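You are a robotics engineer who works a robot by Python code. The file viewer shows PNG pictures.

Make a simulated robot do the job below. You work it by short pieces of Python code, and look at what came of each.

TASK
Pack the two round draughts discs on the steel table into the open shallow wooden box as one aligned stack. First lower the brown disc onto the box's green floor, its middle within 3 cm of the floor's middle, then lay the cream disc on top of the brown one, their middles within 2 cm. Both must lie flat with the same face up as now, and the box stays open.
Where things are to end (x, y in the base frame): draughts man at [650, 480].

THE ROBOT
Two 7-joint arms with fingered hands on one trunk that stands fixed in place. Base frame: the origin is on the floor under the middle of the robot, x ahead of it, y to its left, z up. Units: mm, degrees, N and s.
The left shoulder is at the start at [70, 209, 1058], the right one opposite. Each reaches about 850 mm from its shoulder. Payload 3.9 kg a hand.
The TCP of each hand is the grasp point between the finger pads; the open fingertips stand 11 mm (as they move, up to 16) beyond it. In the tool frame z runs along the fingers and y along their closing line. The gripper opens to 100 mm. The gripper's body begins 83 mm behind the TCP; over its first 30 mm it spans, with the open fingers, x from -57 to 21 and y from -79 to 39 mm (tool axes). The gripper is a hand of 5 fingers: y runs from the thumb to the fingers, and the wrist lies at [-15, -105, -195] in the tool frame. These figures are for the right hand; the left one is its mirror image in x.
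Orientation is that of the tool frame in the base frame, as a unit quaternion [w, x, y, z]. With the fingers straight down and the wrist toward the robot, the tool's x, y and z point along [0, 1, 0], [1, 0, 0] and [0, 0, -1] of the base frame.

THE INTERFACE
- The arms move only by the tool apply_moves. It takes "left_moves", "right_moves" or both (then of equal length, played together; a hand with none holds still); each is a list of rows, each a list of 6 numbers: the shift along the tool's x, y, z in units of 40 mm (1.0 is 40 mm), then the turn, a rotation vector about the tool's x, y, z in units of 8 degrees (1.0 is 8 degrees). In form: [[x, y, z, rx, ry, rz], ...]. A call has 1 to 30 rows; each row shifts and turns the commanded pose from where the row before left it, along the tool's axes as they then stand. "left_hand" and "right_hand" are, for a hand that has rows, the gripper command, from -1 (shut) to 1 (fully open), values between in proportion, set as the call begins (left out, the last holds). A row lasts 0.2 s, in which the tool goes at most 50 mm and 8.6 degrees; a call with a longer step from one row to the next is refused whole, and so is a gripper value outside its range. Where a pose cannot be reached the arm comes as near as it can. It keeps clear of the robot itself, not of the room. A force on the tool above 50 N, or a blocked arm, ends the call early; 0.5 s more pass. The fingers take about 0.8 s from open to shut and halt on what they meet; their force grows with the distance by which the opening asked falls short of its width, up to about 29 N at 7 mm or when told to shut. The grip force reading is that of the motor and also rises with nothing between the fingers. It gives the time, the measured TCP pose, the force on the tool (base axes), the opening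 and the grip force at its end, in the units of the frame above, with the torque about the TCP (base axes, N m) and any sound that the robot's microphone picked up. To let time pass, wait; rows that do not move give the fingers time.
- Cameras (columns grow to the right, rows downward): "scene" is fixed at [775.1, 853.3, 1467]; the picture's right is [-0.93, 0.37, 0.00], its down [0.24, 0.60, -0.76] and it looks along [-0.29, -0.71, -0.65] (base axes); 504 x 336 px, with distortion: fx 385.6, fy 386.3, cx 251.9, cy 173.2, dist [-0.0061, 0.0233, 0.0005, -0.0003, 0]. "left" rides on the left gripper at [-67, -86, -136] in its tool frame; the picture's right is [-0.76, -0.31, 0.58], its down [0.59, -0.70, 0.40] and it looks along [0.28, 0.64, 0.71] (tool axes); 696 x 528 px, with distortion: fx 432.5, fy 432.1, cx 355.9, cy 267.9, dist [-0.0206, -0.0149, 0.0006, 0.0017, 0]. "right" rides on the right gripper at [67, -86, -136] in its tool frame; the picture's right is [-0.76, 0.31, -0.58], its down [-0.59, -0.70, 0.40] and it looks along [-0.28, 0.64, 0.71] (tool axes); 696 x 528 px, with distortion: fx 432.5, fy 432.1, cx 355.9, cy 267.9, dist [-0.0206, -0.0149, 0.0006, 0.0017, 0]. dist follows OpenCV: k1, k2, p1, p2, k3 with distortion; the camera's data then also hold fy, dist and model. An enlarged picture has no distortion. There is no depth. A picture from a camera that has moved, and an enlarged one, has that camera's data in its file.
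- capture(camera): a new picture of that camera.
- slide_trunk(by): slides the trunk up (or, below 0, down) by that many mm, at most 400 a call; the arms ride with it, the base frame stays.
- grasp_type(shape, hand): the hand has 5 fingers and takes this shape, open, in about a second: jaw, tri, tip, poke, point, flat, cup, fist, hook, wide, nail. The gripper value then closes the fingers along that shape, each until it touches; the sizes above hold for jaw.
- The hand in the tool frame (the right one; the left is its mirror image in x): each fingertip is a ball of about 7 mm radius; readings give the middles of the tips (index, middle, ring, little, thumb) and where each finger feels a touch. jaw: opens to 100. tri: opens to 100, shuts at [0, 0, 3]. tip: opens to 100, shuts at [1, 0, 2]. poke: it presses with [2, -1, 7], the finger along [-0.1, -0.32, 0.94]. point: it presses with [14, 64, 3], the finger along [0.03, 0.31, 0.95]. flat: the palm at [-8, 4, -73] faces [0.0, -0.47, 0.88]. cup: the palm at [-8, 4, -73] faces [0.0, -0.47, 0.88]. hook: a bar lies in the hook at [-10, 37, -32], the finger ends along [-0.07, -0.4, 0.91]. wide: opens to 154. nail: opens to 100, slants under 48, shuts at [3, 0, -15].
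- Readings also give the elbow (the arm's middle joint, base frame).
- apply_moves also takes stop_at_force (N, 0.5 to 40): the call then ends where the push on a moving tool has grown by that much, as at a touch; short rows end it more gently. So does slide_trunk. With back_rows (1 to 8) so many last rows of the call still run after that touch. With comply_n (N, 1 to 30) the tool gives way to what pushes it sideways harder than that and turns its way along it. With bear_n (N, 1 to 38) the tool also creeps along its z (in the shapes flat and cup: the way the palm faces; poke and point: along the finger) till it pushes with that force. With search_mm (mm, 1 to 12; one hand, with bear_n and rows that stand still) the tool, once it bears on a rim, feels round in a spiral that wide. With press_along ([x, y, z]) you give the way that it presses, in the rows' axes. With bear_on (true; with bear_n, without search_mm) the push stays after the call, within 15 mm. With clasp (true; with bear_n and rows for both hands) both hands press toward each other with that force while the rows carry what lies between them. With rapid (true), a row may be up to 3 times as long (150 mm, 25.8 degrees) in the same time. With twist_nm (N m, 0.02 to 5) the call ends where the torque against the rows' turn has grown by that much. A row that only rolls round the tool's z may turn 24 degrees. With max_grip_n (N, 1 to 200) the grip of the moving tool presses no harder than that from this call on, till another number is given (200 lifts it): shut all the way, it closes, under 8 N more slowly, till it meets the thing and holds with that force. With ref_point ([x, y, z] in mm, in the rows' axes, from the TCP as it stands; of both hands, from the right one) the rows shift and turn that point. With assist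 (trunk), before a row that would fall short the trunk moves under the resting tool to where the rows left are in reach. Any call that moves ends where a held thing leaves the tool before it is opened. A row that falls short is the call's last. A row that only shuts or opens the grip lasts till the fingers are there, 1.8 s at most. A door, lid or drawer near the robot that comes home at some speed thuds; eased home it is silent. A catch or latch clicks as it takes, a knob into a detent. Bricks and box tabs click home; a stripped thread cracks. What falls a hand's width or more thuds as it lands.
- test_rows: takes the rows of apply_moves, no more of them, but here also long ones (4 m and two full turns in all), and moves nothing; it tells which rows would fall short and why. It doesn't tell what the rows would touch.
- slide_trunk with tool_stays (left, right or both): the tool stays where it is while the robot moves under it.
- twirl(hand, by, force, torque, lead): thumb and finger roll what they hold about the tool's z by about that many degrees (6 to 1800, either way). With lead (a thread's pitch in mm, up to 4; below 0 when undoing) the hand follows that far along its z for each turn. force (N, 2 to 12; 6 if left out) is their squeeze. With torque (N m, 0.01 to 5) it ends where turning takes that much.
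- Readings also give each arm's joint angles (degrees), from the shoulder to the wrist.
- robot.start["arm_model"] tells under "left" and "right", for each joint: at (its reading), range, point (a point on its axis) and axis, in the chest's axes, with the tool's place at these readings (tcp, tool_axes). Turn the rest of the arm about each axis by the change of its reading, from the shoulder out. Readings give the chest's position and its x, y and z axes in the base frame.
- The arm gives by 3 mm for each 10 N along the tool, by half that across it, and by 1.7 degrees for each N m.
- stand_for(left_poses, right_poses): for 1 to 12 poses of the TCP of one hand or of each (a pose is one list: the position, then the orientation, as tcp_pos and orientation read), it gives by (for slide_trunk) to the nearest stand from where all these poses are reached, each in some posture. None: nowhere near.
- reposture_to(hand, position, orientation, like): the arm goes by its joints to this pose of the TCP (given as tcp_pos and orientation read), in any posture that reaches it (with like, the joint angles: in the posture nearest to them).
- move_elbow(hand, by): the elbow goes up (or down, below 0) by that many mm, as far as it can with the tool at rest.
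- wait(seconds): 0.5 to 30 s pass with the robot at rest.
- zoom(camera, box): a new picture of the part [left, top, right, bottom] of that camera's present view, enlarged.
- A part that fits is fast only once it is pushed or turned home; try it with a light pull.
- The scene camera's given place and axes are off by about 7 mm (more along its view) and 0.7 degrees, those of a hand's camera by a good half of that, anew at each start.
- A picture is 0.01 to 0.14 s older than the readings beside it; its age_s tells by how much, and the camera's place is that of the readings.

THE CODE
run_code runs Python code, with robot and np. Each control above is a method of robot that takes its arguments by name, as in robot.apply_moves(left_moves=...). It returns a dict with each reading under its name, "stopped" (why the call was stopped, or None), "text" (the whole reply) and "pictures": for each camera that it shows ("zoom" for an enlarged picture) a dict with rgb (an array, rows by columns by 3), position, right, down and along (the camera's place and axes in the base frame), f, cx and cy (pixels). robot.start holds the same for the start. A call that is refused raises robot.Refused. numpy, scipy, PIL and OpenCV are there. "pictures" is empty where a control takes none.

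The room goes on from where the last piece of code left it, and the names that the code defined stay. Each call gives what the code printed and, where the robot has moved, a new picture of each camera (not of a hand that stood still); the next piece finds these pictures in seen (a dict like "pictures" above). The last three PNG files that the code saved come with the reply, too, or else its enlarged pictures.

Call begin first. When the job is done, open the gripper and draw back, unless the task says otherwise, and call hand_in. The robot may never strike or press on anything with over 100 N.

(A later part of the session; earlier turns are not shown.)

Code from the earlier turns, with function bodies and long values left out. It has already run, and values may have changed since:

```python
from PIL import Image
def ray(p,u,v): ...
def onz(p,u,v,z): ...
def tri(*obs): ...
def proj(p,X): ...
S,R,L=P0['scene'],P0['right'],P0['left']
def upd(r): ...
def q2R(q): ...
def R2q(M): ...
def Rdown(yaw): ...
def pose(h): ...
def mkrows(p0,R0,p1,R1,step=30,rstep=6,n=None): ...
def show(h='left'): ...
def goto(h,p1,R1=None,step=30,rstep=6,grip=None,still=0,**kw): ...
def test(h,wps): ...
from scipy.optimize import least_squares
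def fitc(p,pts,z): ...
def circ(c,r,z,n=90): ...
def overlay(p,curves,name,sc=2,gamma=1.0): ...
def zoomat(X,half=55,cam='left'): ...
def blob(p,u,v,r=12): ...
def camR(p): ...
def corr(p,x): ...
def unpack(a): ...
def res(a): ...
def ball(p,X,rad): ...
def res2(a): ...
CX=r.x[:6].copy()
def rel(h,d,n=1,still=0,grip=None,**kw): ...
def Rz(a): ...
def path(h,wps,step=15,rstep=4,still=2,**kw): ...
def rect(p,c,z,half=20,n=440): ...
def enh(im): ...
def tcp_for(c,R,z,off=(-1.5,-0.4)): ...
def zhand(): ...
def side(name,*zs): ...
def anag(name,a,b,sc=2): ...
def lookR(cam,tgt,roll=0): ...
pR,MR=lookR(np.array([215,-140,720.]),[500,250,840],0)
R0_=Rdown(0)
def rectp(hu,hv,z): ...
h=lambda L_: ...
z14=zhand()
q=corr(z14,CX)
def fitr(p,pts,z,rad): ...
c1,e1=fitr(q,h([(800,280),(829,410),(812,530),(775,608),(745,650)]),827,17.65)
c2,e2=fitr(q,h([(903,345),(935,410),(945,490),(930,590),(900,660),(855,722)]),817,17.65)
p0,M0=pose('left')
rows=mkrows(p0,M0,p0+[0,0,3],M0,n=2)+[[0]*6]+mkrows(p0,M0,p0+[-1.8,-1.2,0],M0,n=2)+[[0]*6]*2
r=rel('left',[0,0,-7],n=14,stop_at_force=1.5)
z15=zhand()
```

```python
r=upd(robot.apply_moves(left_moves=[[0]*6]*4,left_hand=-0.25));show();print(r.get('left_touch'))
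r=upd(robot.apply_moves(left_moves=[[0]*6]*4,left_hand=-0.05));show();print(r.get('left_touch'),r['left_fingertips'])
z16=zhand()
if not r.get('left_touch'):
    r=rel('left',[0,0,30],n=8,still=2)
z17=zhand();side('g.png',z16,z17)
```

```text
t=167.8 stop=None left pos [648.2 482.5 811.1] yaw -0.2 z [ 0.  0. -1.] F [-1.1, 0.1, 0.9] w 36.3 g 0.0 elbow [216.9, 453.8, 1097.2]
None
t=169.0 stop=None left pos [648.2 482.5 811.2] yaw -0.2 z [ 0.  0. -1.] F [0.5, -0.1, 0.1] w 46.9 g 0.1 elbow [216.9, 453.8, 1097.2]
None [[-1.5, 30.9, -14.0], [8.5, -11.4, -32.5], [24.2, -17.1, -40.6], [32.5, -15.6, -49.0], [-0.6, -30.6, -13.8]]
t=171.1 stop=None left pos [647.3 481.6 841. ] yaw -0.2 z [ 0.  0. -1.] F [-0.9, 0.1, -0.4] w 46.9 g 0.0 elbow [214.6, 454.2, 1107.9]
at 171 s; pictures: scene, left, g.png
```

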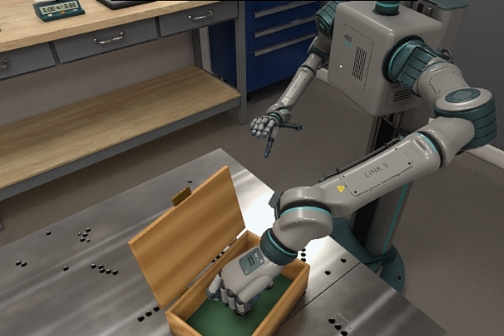

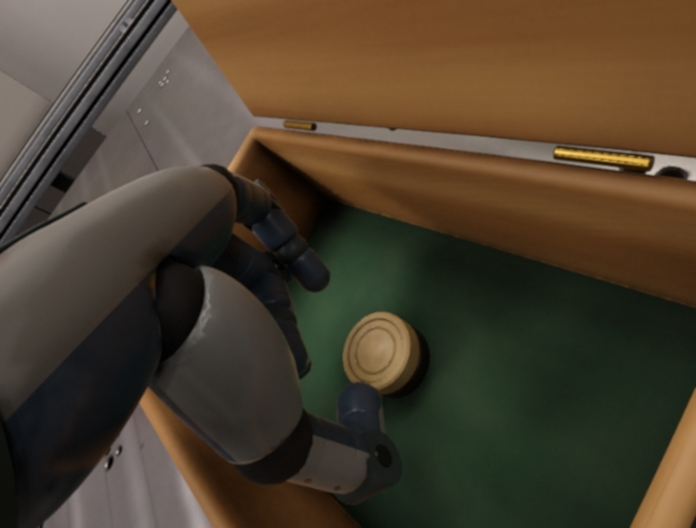

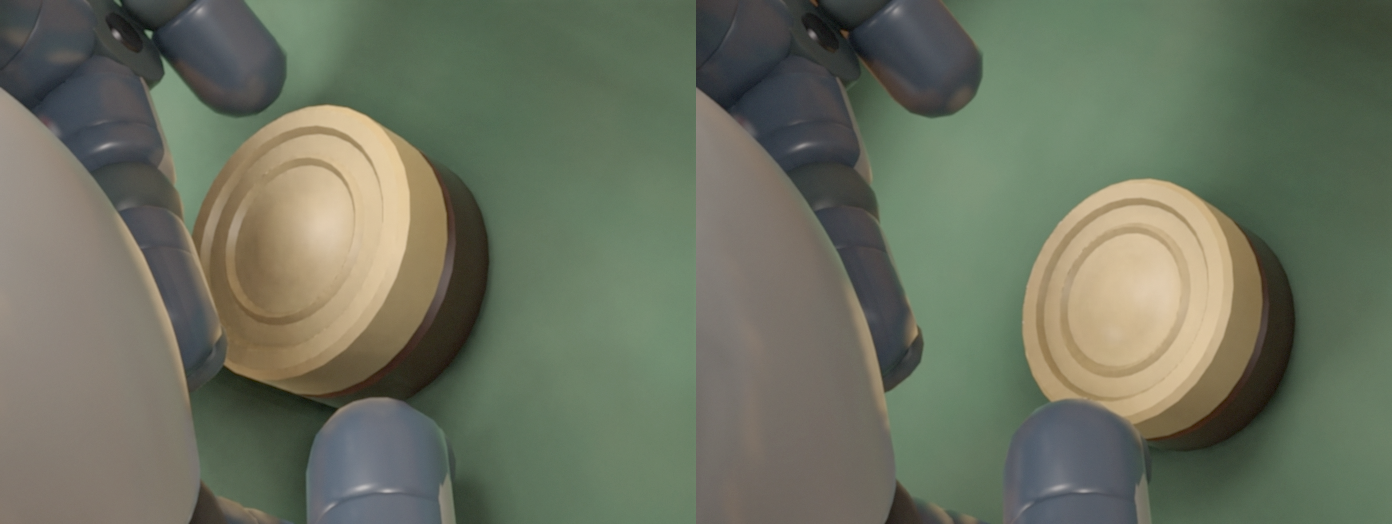

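```python
r=goto('left',[647,481,915],R0_,step=12,still=1,stop_at_force=4)
r=path('left',[([560,475,930],R0_)],step=20,still=3)
E1,zE=zoomat([648,480,822],60)
q=corr(zE,CX)
r=path('left',[([430,465,1010],Rdown(15))],step=25,still=1)
upd(robot.grasp_type(shape='jaw',hand='left'));upd(robot.apply_moves(left_moves=[[0]*6]*3,left_hand=1,max_grip_n=200));show()
r=path('right',[([pR[0],-160,pR[2]],MR),([380,-220,900],MR),([420,-250,1000],MR)],step=30)
upd(robot.wait(seconds=2))
overlay(q,[(np.array([[645.5,479.5,828.]]),(255,0,0))],'e.png',gamma=0.7)
E2=robot.capture(camera='left')['pictures']['left']
zS=robot.zoom(camera='scene',box=[190,268,292,336])['pictures']['zoom'];overlay(zS,[],'s.png',sc=2)
S2=robot.capture(camera='scene')['pictures']['scene']
Image.fromarray(np.hstack([S['rgb'],S2['rgb']])).save('sc.png')
```

```text
t=174.4 stop=None left pos [648.6 481.  915.5] yaw 0.3 z [ 0. -0. -1.] F [-0.5, 0.2, 0.0] w 46.9 g 0.0 elbow [208.3, 451.5, 1128.6]
t=176.2 stop=None left pos [559.5 474.9 930.3] yaw 0.3 z [ 0. -0. -1.] F [-0.9, 0.3, 0.0] w 47.1 g 0.1 elbow [116.7, 490.4, 1084.7]
None
t=178.2 stop=None left pos [ 430.3  468.1 1010.7] yaw 14.7 z [-0. -0. -1.] F [0.0, 1.0, -0.5] w 47.1 g 0.1 elbow [55.3, 492.3, 1000.6]
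None
t=179.8 stop=None left pos [ 430.3  467.9 1010.8] yaw 14.5 z [-0. -0. -1.] F [-0.3, -1.1, -0.2] w 99.8 g 0.0 elbow [56.6, 493.3, 1001.9]
t=183.1 stop=None right pos [ 420.7 -250.6  999.1] yaw 46.7 z [ 0.59  0.7  -0.39] F [0.5, 0.2, -0.1] w 99.8 g 0.0 elbow [-46.4, -471.0, 1005.0]
None
at 185 s; pictures: scene, right, left, e.png, s.png, sc.png
```

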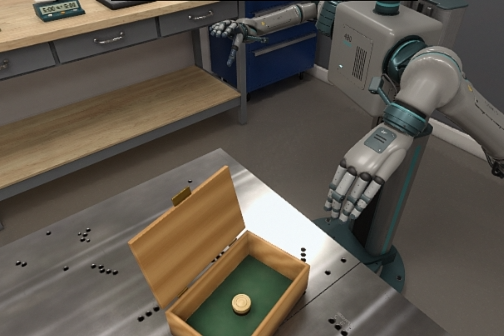

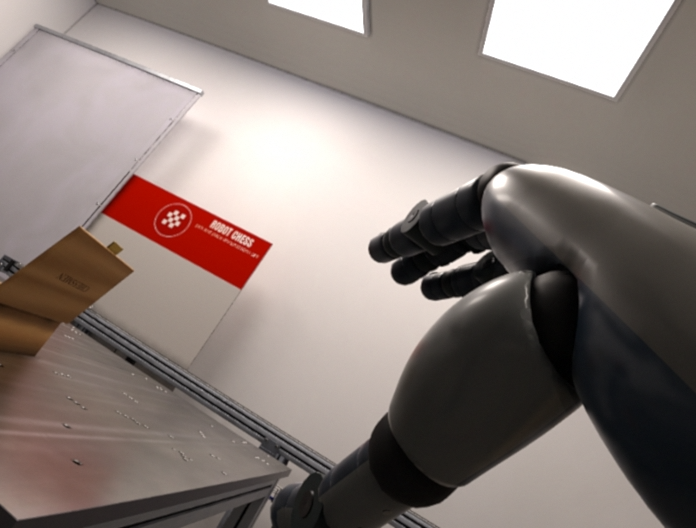

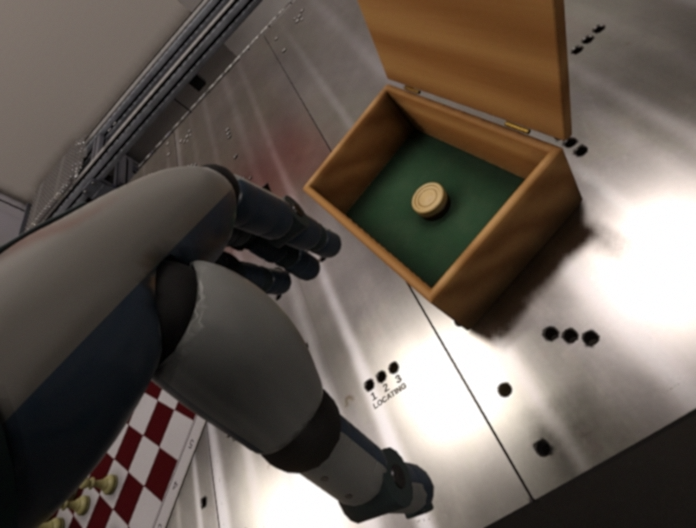

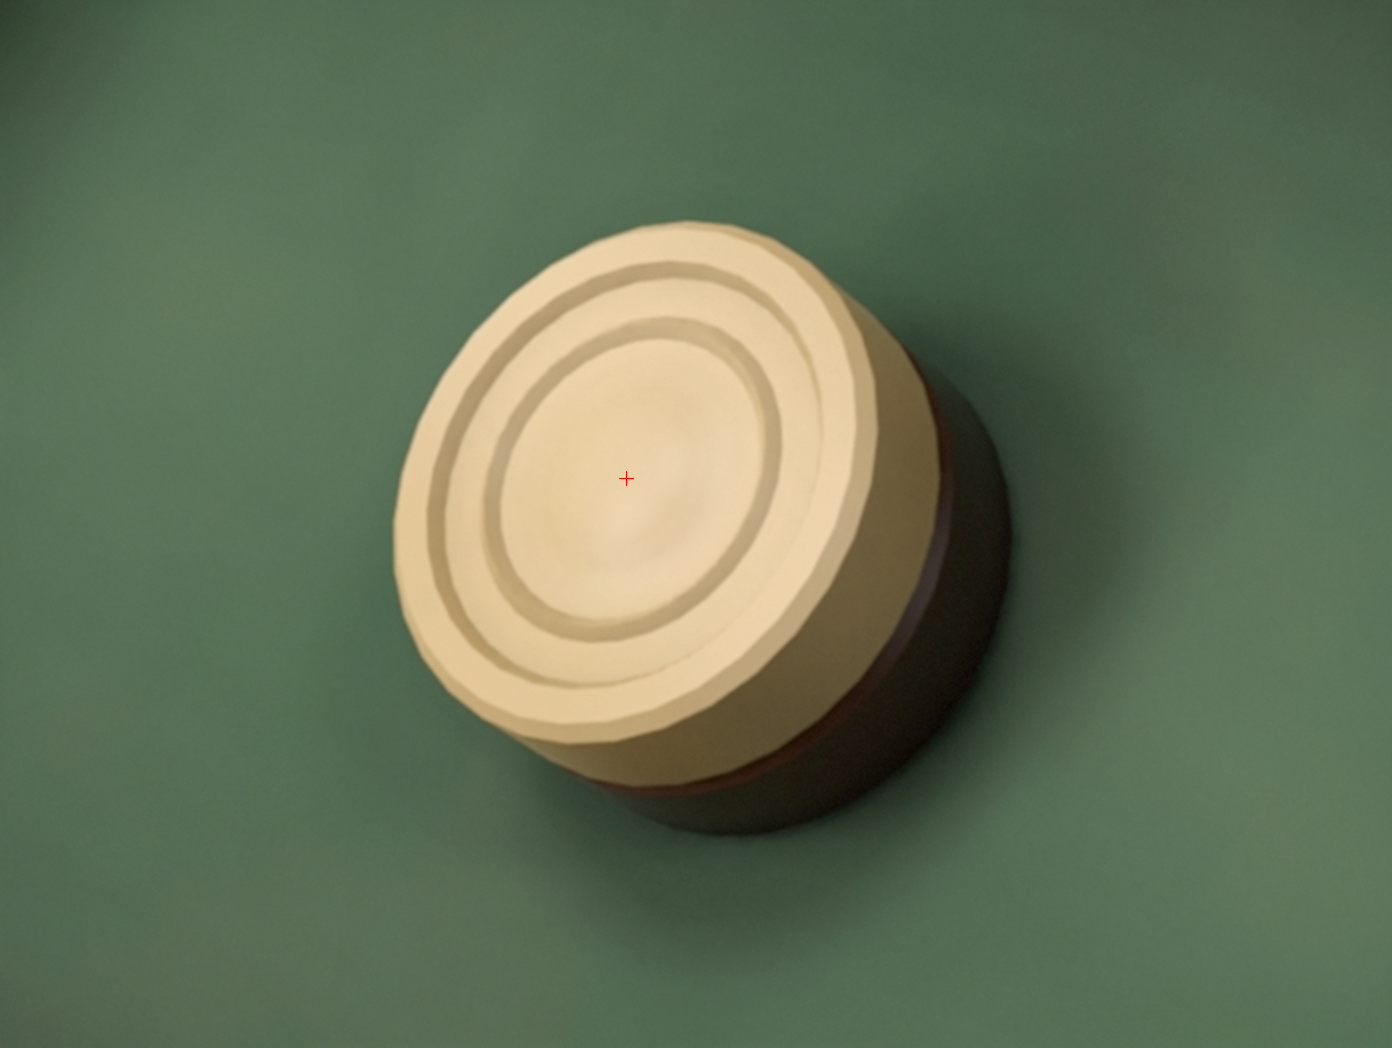

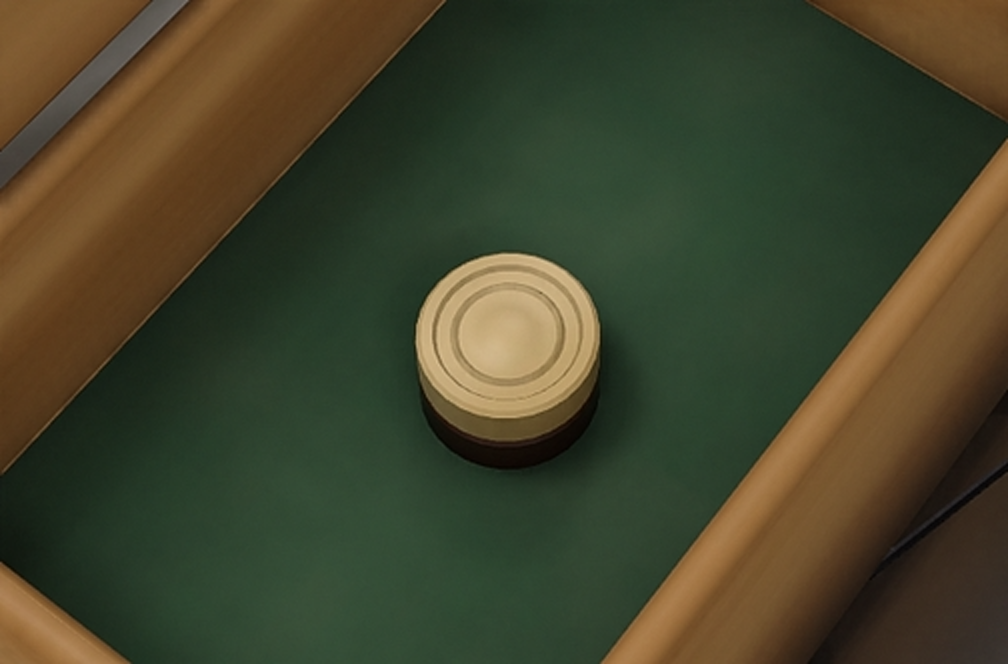

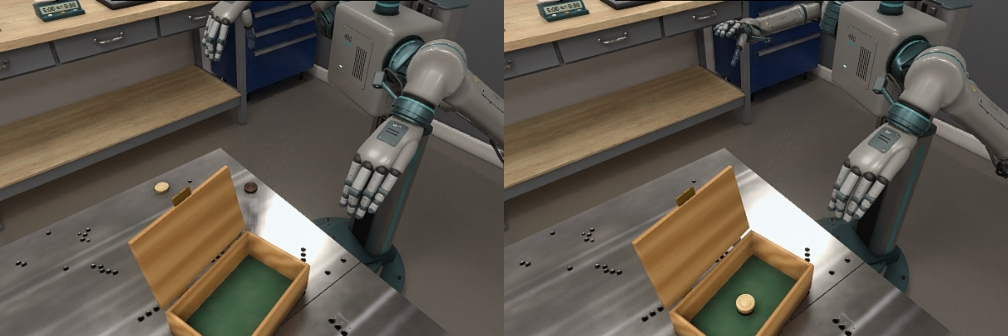

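Request:
hand_in()

```text
Handed in.
```

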